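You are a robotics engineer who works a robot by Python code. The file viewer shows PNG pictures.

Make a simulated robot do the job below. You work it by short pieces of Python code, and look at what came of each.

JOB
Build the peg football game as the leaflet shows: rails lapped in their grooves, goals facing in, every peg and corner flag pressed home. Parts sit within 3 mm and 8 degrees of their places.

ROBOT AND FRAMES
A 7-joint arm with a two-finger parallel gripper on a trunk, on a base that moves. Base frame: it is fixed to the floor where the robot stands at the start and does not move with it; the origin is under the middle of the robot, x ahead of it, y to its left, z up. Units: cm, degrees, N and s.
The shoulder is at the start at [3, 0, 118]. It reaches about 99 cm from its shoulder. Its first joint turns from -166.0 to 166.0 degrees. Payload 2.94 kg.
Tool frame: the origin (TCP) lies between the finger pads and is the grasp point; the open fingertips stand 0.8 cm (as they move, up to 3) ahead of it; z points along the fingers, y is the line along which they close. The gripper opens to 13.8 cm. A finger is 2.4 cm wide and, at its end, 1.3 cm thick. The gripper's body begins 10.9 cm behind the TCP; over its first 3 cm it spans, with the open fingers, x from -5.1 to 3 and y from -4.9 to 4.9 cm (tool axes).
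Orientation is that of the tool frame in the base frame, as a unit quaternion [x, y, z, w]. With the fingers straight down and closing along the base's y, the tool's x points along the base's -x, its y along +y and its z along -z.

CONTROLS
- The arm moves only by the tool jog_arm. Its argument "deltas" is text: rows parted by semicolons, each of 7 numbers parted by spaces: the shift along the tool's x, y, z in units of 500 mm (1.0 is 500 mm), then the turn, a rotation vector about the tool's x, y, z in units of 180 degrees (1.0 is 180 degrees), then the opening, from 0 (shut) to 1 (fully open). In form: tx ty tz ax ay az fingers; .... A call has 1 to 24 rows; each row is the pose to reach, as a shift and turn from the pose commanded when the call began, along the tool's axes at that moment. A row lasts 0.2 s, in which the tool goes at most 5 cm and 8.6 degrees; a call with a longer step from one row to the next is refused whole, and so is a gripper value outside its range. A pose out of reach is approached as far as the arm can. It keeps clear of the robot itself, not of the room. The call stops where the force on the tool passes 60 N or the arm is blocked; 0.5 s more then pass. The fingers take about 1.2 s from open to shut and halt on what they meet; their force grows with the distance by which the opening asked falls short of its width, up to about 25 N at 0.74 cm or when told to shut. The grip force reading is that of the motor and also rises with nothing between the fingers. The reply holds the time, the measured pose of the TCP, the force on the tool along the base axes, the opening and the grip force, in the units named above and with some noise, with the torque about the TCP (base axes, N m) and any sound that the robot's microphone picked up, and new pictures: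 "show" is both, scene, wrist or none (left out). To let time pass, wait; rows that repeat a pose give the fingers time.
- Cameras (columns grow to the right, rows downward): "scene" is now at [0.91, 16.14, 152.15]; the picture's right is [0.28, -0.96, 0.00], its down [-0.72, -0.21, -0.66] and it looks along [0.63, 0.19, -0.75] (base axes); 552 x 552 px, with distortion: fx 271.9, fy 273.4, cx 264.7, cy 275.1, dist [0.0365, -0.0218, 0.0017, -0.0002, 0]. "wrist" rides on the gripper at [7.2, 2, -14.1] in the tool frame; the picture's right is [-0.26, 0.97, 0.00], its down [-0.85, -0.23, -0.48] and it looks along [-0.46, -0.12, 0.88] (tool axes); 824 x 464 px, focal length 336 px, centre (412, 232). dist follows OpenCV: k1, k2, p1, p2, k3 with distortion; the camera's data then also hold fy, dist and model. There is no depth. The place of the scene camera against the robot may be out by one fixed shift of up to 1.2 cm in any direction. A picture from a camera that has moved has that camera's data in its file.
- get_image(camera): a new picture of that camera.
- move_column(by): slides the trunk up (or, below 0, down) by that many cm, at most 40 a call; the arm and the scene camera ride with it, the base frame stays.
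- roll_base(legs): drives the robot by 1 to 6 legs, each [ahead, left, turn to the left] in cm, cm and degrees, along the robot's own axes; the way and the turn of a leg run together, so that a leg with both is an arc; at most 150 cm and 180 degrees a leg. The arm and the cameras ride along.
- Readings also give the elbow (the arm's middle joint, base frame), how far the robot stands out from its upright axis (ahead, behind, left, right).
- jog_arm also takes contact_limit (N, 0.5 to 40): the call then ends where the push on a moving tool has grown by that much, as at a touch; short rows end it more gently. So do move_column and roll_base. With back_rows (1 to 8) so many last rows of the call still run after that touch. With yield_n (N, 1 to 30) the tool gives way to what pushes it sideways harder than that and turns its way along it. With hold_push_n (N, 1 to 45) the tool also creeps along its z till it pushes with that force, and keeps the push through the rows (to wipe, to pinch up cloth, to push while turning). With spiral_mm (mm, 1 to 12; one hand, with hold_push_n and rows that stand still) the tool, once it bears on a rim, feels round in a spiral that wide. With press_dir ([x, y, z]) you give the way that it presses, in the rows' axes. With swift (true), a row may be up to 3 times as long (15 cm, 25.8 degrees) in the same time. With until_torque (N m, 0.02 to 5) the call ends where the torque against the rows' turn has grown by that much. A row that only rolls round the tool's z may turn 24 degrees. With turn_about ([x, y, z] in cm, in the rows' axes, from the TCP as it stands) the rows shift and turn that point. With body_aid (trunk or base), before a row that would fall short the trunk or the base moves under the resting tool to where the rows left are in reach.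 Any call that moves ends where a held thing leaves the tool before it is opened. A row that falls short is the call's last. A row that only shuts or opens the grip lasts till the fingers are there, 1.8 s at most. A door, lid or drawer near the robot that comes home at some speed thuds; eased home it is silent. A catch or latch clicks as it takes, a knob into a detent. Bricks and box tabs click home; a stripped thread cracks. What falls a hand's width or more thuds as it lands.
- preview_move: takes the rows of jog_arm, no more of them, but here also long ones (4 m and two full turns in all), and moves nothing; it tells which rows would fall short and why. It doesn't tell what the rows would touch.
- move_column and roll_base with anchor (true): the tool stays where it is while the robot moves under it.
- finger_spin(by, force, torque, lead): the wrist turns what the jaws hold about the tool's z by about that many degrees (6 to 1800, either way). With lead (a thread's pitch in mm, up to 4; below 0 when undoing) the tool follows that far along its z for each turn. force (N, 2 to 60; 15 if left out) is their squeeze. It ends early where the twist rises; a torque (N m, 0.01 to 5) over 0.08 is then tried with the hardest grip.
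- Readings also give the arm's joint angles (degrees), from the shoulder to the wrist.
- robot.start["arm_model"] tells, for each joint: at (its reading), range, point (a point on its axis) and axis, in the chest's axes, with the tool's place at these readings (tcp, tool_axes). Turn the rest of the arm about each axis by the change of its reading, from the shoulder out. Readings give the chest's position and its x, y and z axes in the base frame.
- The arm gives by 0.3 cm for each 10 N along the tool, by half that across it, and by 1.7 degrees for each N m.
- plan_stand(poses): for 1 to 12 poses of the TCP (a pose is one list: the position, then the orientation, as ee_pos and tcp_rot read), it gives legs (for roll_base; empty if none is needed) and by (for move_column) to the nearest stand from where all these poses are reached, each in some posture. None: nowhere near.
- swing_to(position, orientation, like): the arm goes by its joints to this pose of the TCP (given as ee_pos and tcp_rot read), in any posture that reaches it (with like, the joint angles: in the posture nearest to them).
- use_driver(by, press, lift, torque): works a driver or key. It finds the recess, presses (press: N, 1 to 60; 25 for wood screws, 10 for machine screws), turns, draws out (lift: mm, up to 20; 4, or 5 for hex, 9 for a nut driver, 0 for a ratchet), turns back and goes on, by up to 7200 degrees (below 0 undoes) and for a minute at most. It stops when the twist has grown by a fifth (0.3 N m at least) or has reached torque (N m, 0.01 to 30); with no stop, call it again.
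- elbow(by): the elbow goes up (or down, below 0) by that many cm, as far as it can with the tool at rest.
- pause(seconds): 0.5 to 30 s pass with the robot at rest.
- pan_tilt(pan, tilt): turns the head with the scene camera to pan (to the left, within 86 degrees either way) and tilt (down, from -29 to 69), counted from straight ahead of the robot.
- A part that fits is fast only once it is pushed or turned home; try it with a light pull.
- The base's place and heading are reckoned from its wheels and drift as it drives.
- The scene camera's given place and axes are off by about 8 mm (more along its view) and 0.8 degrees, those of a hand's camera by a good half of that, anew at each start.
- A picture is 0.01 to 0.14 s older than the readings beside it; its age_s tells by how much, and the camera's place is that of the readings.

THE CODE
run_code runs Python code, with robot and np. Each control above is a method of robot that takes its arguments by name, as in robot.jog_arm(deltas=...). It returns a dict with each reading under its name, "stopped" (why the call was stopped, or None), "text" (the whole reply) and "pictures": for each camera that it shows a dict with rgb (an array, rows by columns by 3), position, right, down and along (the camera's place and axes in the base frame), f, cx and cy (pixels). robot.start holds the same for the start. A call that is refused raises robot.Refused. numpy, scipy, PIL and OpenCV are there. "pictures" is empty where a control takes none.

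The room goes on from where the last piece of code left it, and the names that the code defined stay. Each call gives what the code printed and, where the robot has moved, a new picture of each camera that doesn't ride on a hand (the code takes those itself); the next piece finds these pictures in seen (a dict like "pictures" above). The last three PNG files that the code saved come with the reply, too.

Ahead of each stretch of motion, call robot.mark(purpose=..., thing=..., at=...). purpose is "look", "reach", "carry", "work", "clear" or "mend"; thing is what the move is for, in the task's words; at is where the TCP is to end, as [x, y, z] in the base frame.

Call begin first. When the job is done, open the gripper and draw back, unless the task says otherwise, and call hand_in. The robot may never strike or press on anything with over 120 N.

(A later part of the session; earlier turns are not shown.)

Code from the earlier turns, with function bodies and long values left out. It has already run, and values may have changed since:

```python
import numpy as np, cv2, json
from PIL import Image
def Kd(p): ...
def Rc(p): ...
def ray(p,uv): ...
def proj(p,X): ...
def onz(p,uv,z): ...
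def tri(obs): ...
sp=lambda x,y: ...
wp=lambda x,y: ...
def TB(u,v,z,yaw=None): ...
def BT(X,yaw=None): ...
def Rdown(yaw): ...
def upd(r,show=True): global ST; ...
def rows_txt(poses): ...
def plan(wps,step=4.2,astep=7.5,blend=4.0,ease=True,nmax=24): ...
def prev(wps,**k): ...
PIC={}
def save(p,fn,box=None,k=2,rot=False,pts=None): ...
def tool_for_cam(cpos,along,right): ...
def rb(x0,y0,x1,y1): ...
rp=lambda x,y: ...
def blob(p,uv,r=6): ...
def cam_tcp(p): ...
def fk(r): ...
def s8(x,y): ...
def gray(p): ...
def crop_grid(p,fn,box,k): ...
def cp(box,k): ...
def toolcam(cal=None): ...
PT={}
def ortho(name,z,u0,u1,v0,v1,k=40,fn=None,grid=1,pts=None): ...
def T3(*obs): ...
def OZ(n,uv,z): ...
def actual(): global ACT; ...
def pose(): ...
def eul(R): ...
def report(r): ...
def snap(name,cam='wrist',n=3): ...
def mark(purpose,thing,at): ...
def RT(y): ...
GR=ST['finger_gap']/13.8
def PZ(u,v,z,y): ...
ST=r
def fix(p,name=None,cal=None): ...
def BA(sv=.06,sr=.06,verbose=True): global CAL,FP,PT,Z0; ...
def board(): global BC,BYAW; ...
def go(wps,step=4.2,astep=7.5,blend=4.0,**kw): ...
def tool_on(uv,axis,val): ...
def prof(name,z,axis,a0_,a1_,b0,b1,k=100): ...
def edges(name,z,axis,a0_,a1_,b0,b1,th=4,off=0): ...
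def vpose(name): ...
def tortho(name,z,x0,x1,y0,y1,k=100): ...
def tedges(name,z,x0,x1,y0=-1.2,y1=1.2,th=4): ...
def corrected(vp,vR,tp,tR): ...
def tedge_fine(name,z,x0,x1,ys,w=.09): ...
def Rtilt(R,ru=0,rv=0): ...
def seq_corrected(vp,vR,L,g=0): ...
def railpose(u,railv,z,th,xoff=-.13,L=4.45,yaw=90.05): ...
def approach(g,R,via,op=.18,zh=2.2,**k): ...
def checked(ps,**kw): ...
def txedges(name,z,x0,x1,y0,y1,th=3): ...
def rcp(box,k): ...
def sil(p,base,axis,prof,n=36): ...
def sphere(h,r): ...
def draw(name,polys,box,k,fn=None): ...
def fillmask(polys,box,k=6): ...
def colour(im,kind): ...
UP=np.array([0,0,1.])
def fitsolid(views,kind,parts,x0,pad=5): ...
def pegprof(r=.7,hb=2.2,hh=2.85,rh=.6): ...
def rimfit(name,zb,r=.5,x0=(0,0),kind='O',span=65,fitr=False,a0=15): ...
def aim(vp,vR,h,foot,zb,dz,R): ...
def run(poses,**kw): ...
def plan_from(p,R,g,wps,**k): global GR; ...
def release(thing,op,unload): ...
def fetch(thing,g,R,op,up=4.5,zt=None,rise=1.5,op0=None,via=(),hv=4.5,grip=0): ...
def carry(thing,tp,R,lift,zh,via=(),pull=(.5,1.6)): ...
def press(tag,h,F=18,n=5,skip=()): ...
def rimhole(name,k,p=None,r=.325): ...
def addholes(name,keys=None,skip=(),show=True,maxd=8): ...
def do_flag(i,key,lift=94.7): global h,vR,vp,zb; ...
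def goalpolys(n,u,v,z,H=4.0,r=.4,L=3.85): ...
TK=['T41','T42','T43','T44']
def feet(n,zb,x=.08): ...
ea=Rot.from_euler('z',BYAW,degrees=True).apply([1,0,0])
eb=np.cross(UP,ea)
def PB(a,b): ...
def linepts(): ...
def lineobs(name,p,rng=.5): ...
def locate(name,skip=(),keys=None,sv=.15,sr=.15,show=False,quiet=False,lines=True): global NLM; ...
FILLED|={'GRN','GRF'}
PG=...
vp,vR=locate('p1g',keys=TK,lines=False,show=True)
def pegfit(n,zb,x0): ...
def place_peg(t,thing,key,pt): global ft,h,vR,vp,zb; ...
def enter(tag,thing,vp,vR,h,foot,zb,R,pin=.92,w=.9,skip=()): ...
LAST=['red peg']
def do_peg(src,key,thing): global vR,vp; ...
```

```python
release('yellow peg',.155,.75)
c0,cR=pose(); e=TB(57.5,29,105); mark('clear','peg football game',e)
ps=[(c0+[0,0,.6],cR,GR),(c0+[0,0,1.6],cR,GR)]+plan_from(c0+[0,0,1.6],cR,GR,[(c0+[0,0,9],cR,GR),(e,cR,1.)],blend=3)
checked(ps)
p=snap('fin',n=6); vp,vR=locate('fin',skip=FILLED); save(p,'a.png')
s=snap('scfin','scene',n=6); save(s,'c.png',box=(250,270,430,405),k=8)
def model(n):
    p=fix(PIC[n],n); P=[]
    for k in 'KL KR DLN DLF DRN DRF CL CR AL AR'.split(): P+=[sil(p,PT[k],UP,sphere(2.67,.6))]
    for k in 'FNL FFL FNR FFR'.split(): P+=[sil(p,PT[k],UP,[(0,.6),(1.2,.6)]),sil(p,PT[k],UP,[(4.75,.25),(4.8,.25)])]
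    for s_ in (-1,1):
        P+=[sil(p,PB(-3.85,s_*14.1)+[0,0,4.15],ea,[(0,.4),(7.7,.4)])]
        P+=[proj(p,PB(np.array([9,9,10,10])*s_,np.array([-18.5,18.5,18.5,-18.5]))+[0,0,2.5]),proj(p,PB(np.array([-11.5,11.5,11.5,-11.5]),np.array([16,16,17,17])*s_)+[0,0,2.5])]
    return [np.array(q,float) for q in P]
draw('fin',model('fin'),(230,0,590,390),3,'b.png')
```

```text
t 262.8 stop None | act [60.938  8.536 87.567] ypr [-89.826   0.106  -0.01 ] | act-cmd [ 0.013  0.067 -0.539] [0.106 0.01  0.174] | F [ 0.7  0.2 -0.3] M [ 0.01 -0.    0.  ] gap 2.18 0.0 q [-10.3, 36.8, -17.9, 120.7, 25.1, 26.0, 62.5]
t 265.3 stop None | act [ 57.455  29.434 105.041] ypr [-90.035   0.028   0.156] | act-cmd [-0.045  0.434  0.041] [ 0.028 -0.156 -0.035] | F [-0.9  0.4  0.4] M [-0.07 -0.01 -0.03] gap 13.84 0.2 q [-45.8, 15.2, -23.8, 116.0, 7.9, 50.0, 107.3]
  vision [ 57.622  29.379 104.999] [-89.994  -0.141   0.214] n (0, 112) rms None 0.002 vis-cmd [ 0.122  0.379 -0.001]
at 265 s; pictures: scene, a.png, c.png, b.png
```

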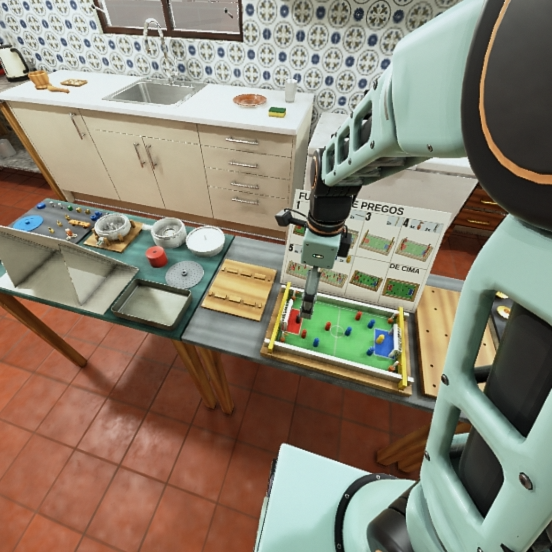

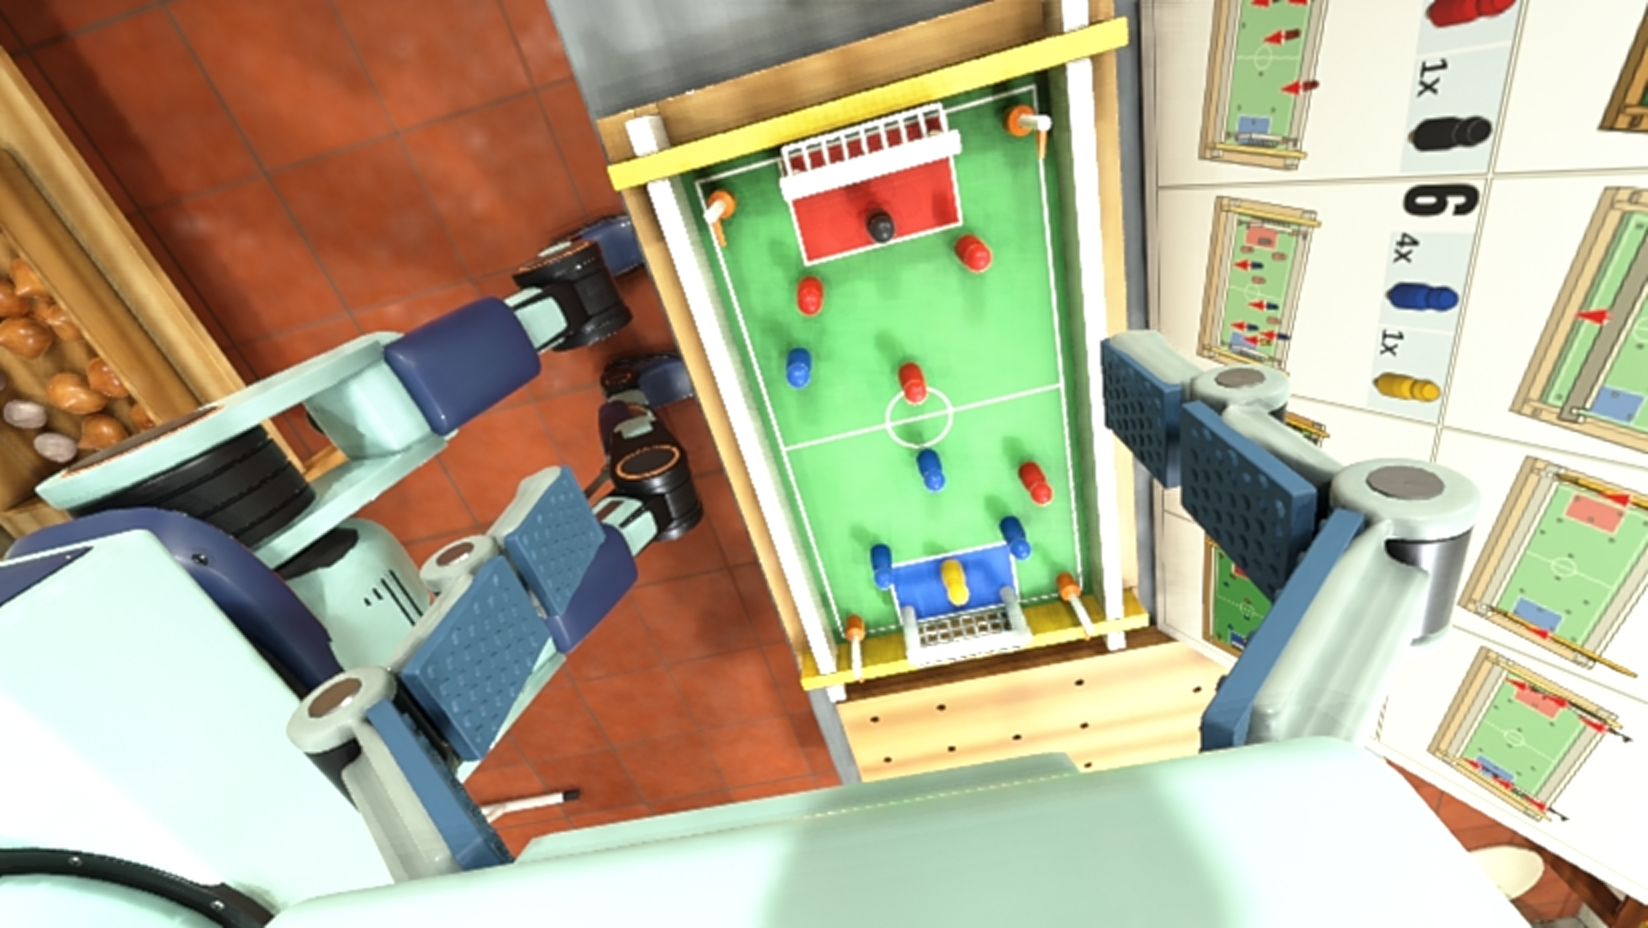

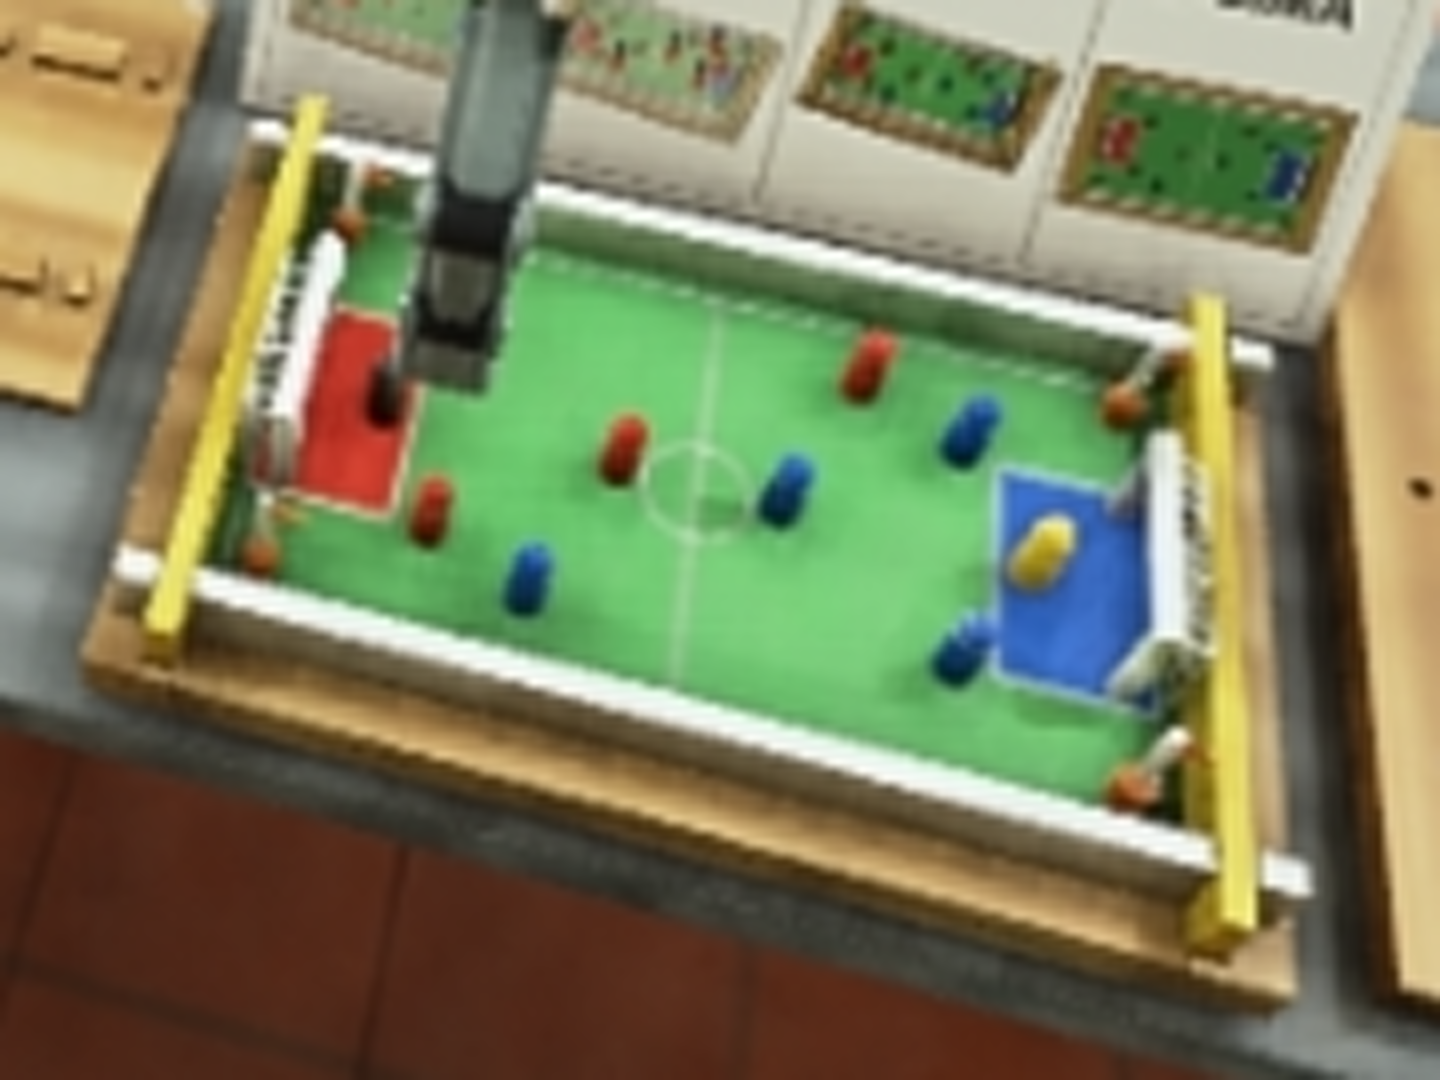

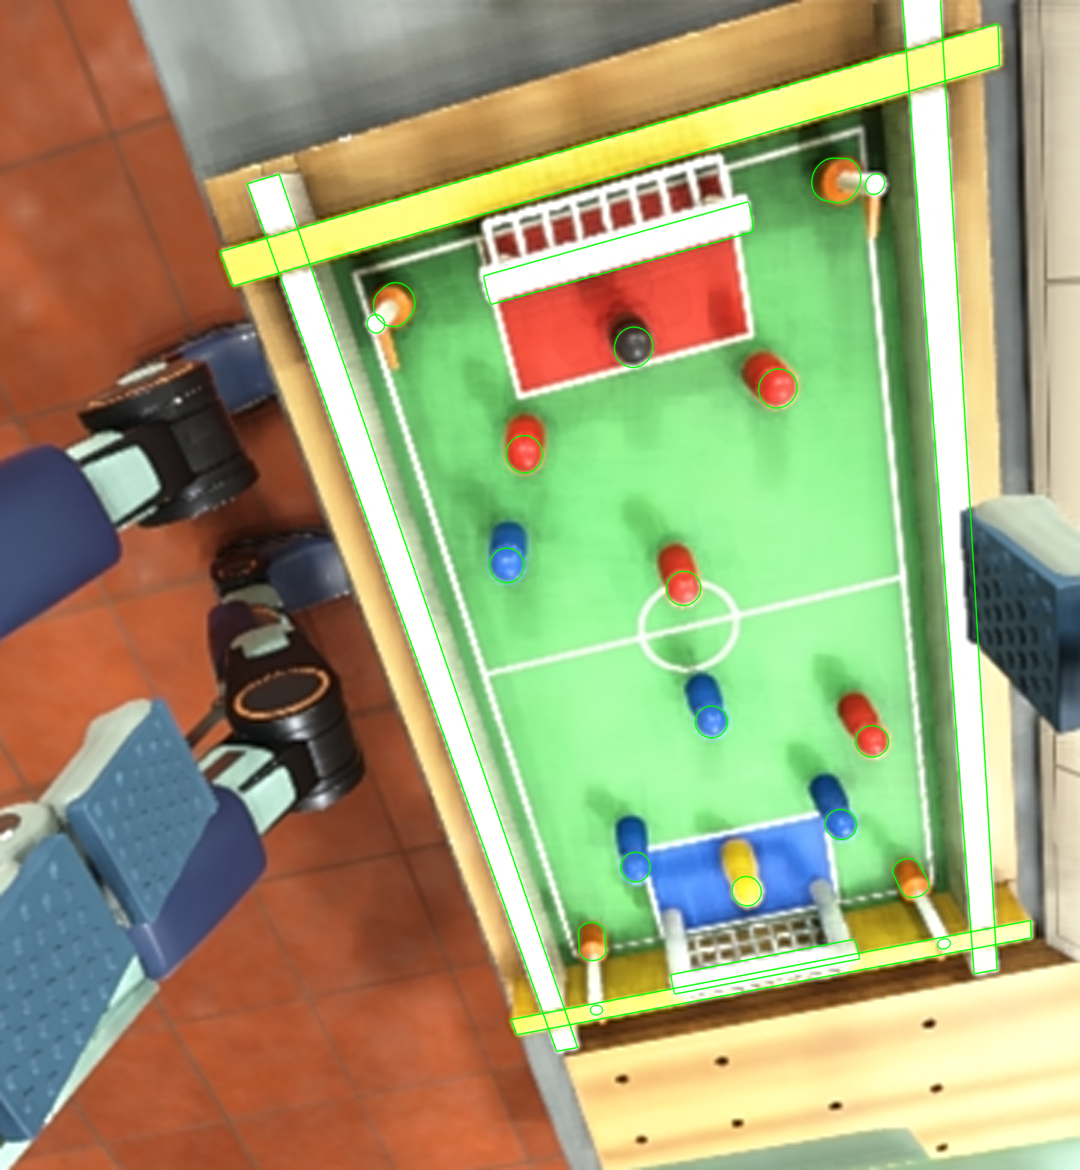

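```python
ims=[]
for n,k in (('pY22p','FNR'),('pY22p','FFR'),('pK13p','FNL'),('pK13p','FFL'),('pB33p','FNR'),('pB21p','FFR'),('pR14p','FNL'),('p1p','FFL')):
    p=fix(PIC[n],n); P=[sil(p,PT[k],UP,[(0,.6),(1.2,.6)]),sil(p,PT[k],UP,[(4.75,.25),(4.8,.25)]),proj(p,[PT[k]+[0,0,4.3]-eb*.25,PT[k]+[0,0,4.3]-eb*1.5])]
    c=np.vstack(P); c=((c.min(0)+c.max(0))/2).astype(int); x0=int(np.clip(c[0]-48,0,728)); y0=int(np.clip(c[1]-48,0,368))
    ims.append(draw(n,[np.array(q,float) for q in P],(x0,y0,x0+96,y0+96),5))
Image.fromarray(np.vstack([np.hstack(ims[:4]),np.hstack(ims[4:])])).save('a.png')
```

```text
at 265 s; pictures: a.png
```

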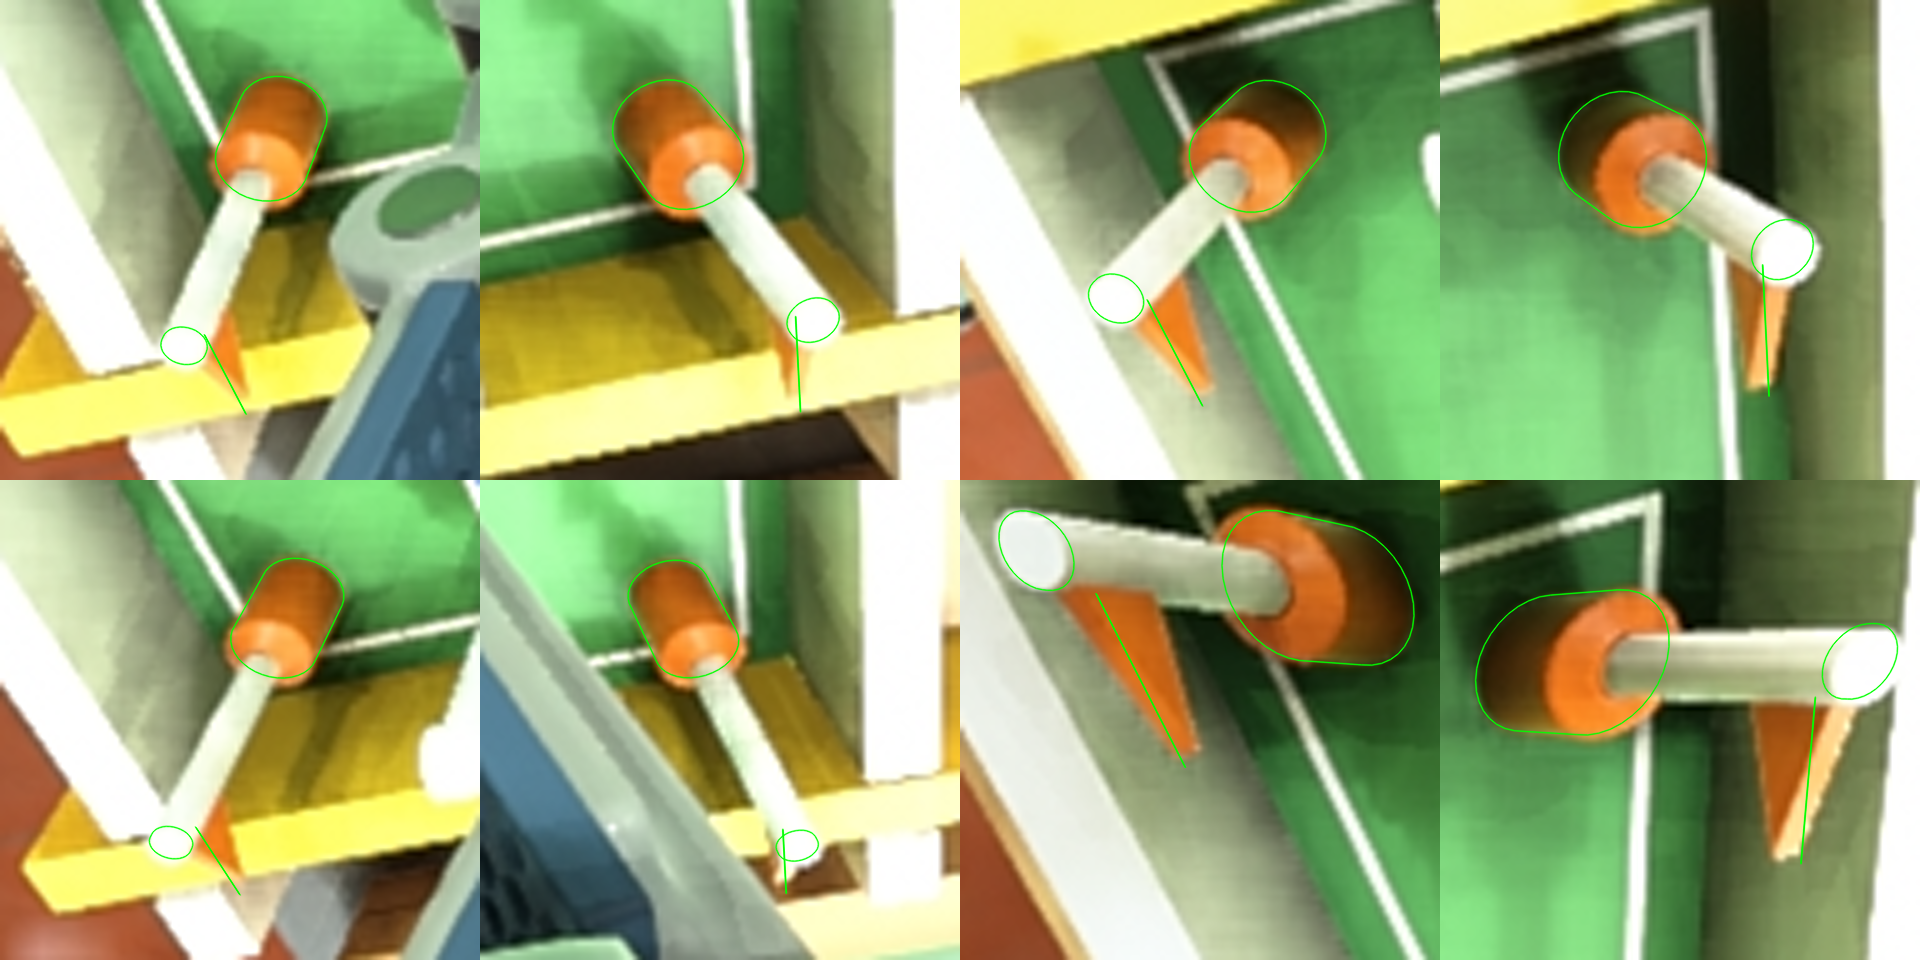

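Request:
hand_in()

```text
Handed in.
```

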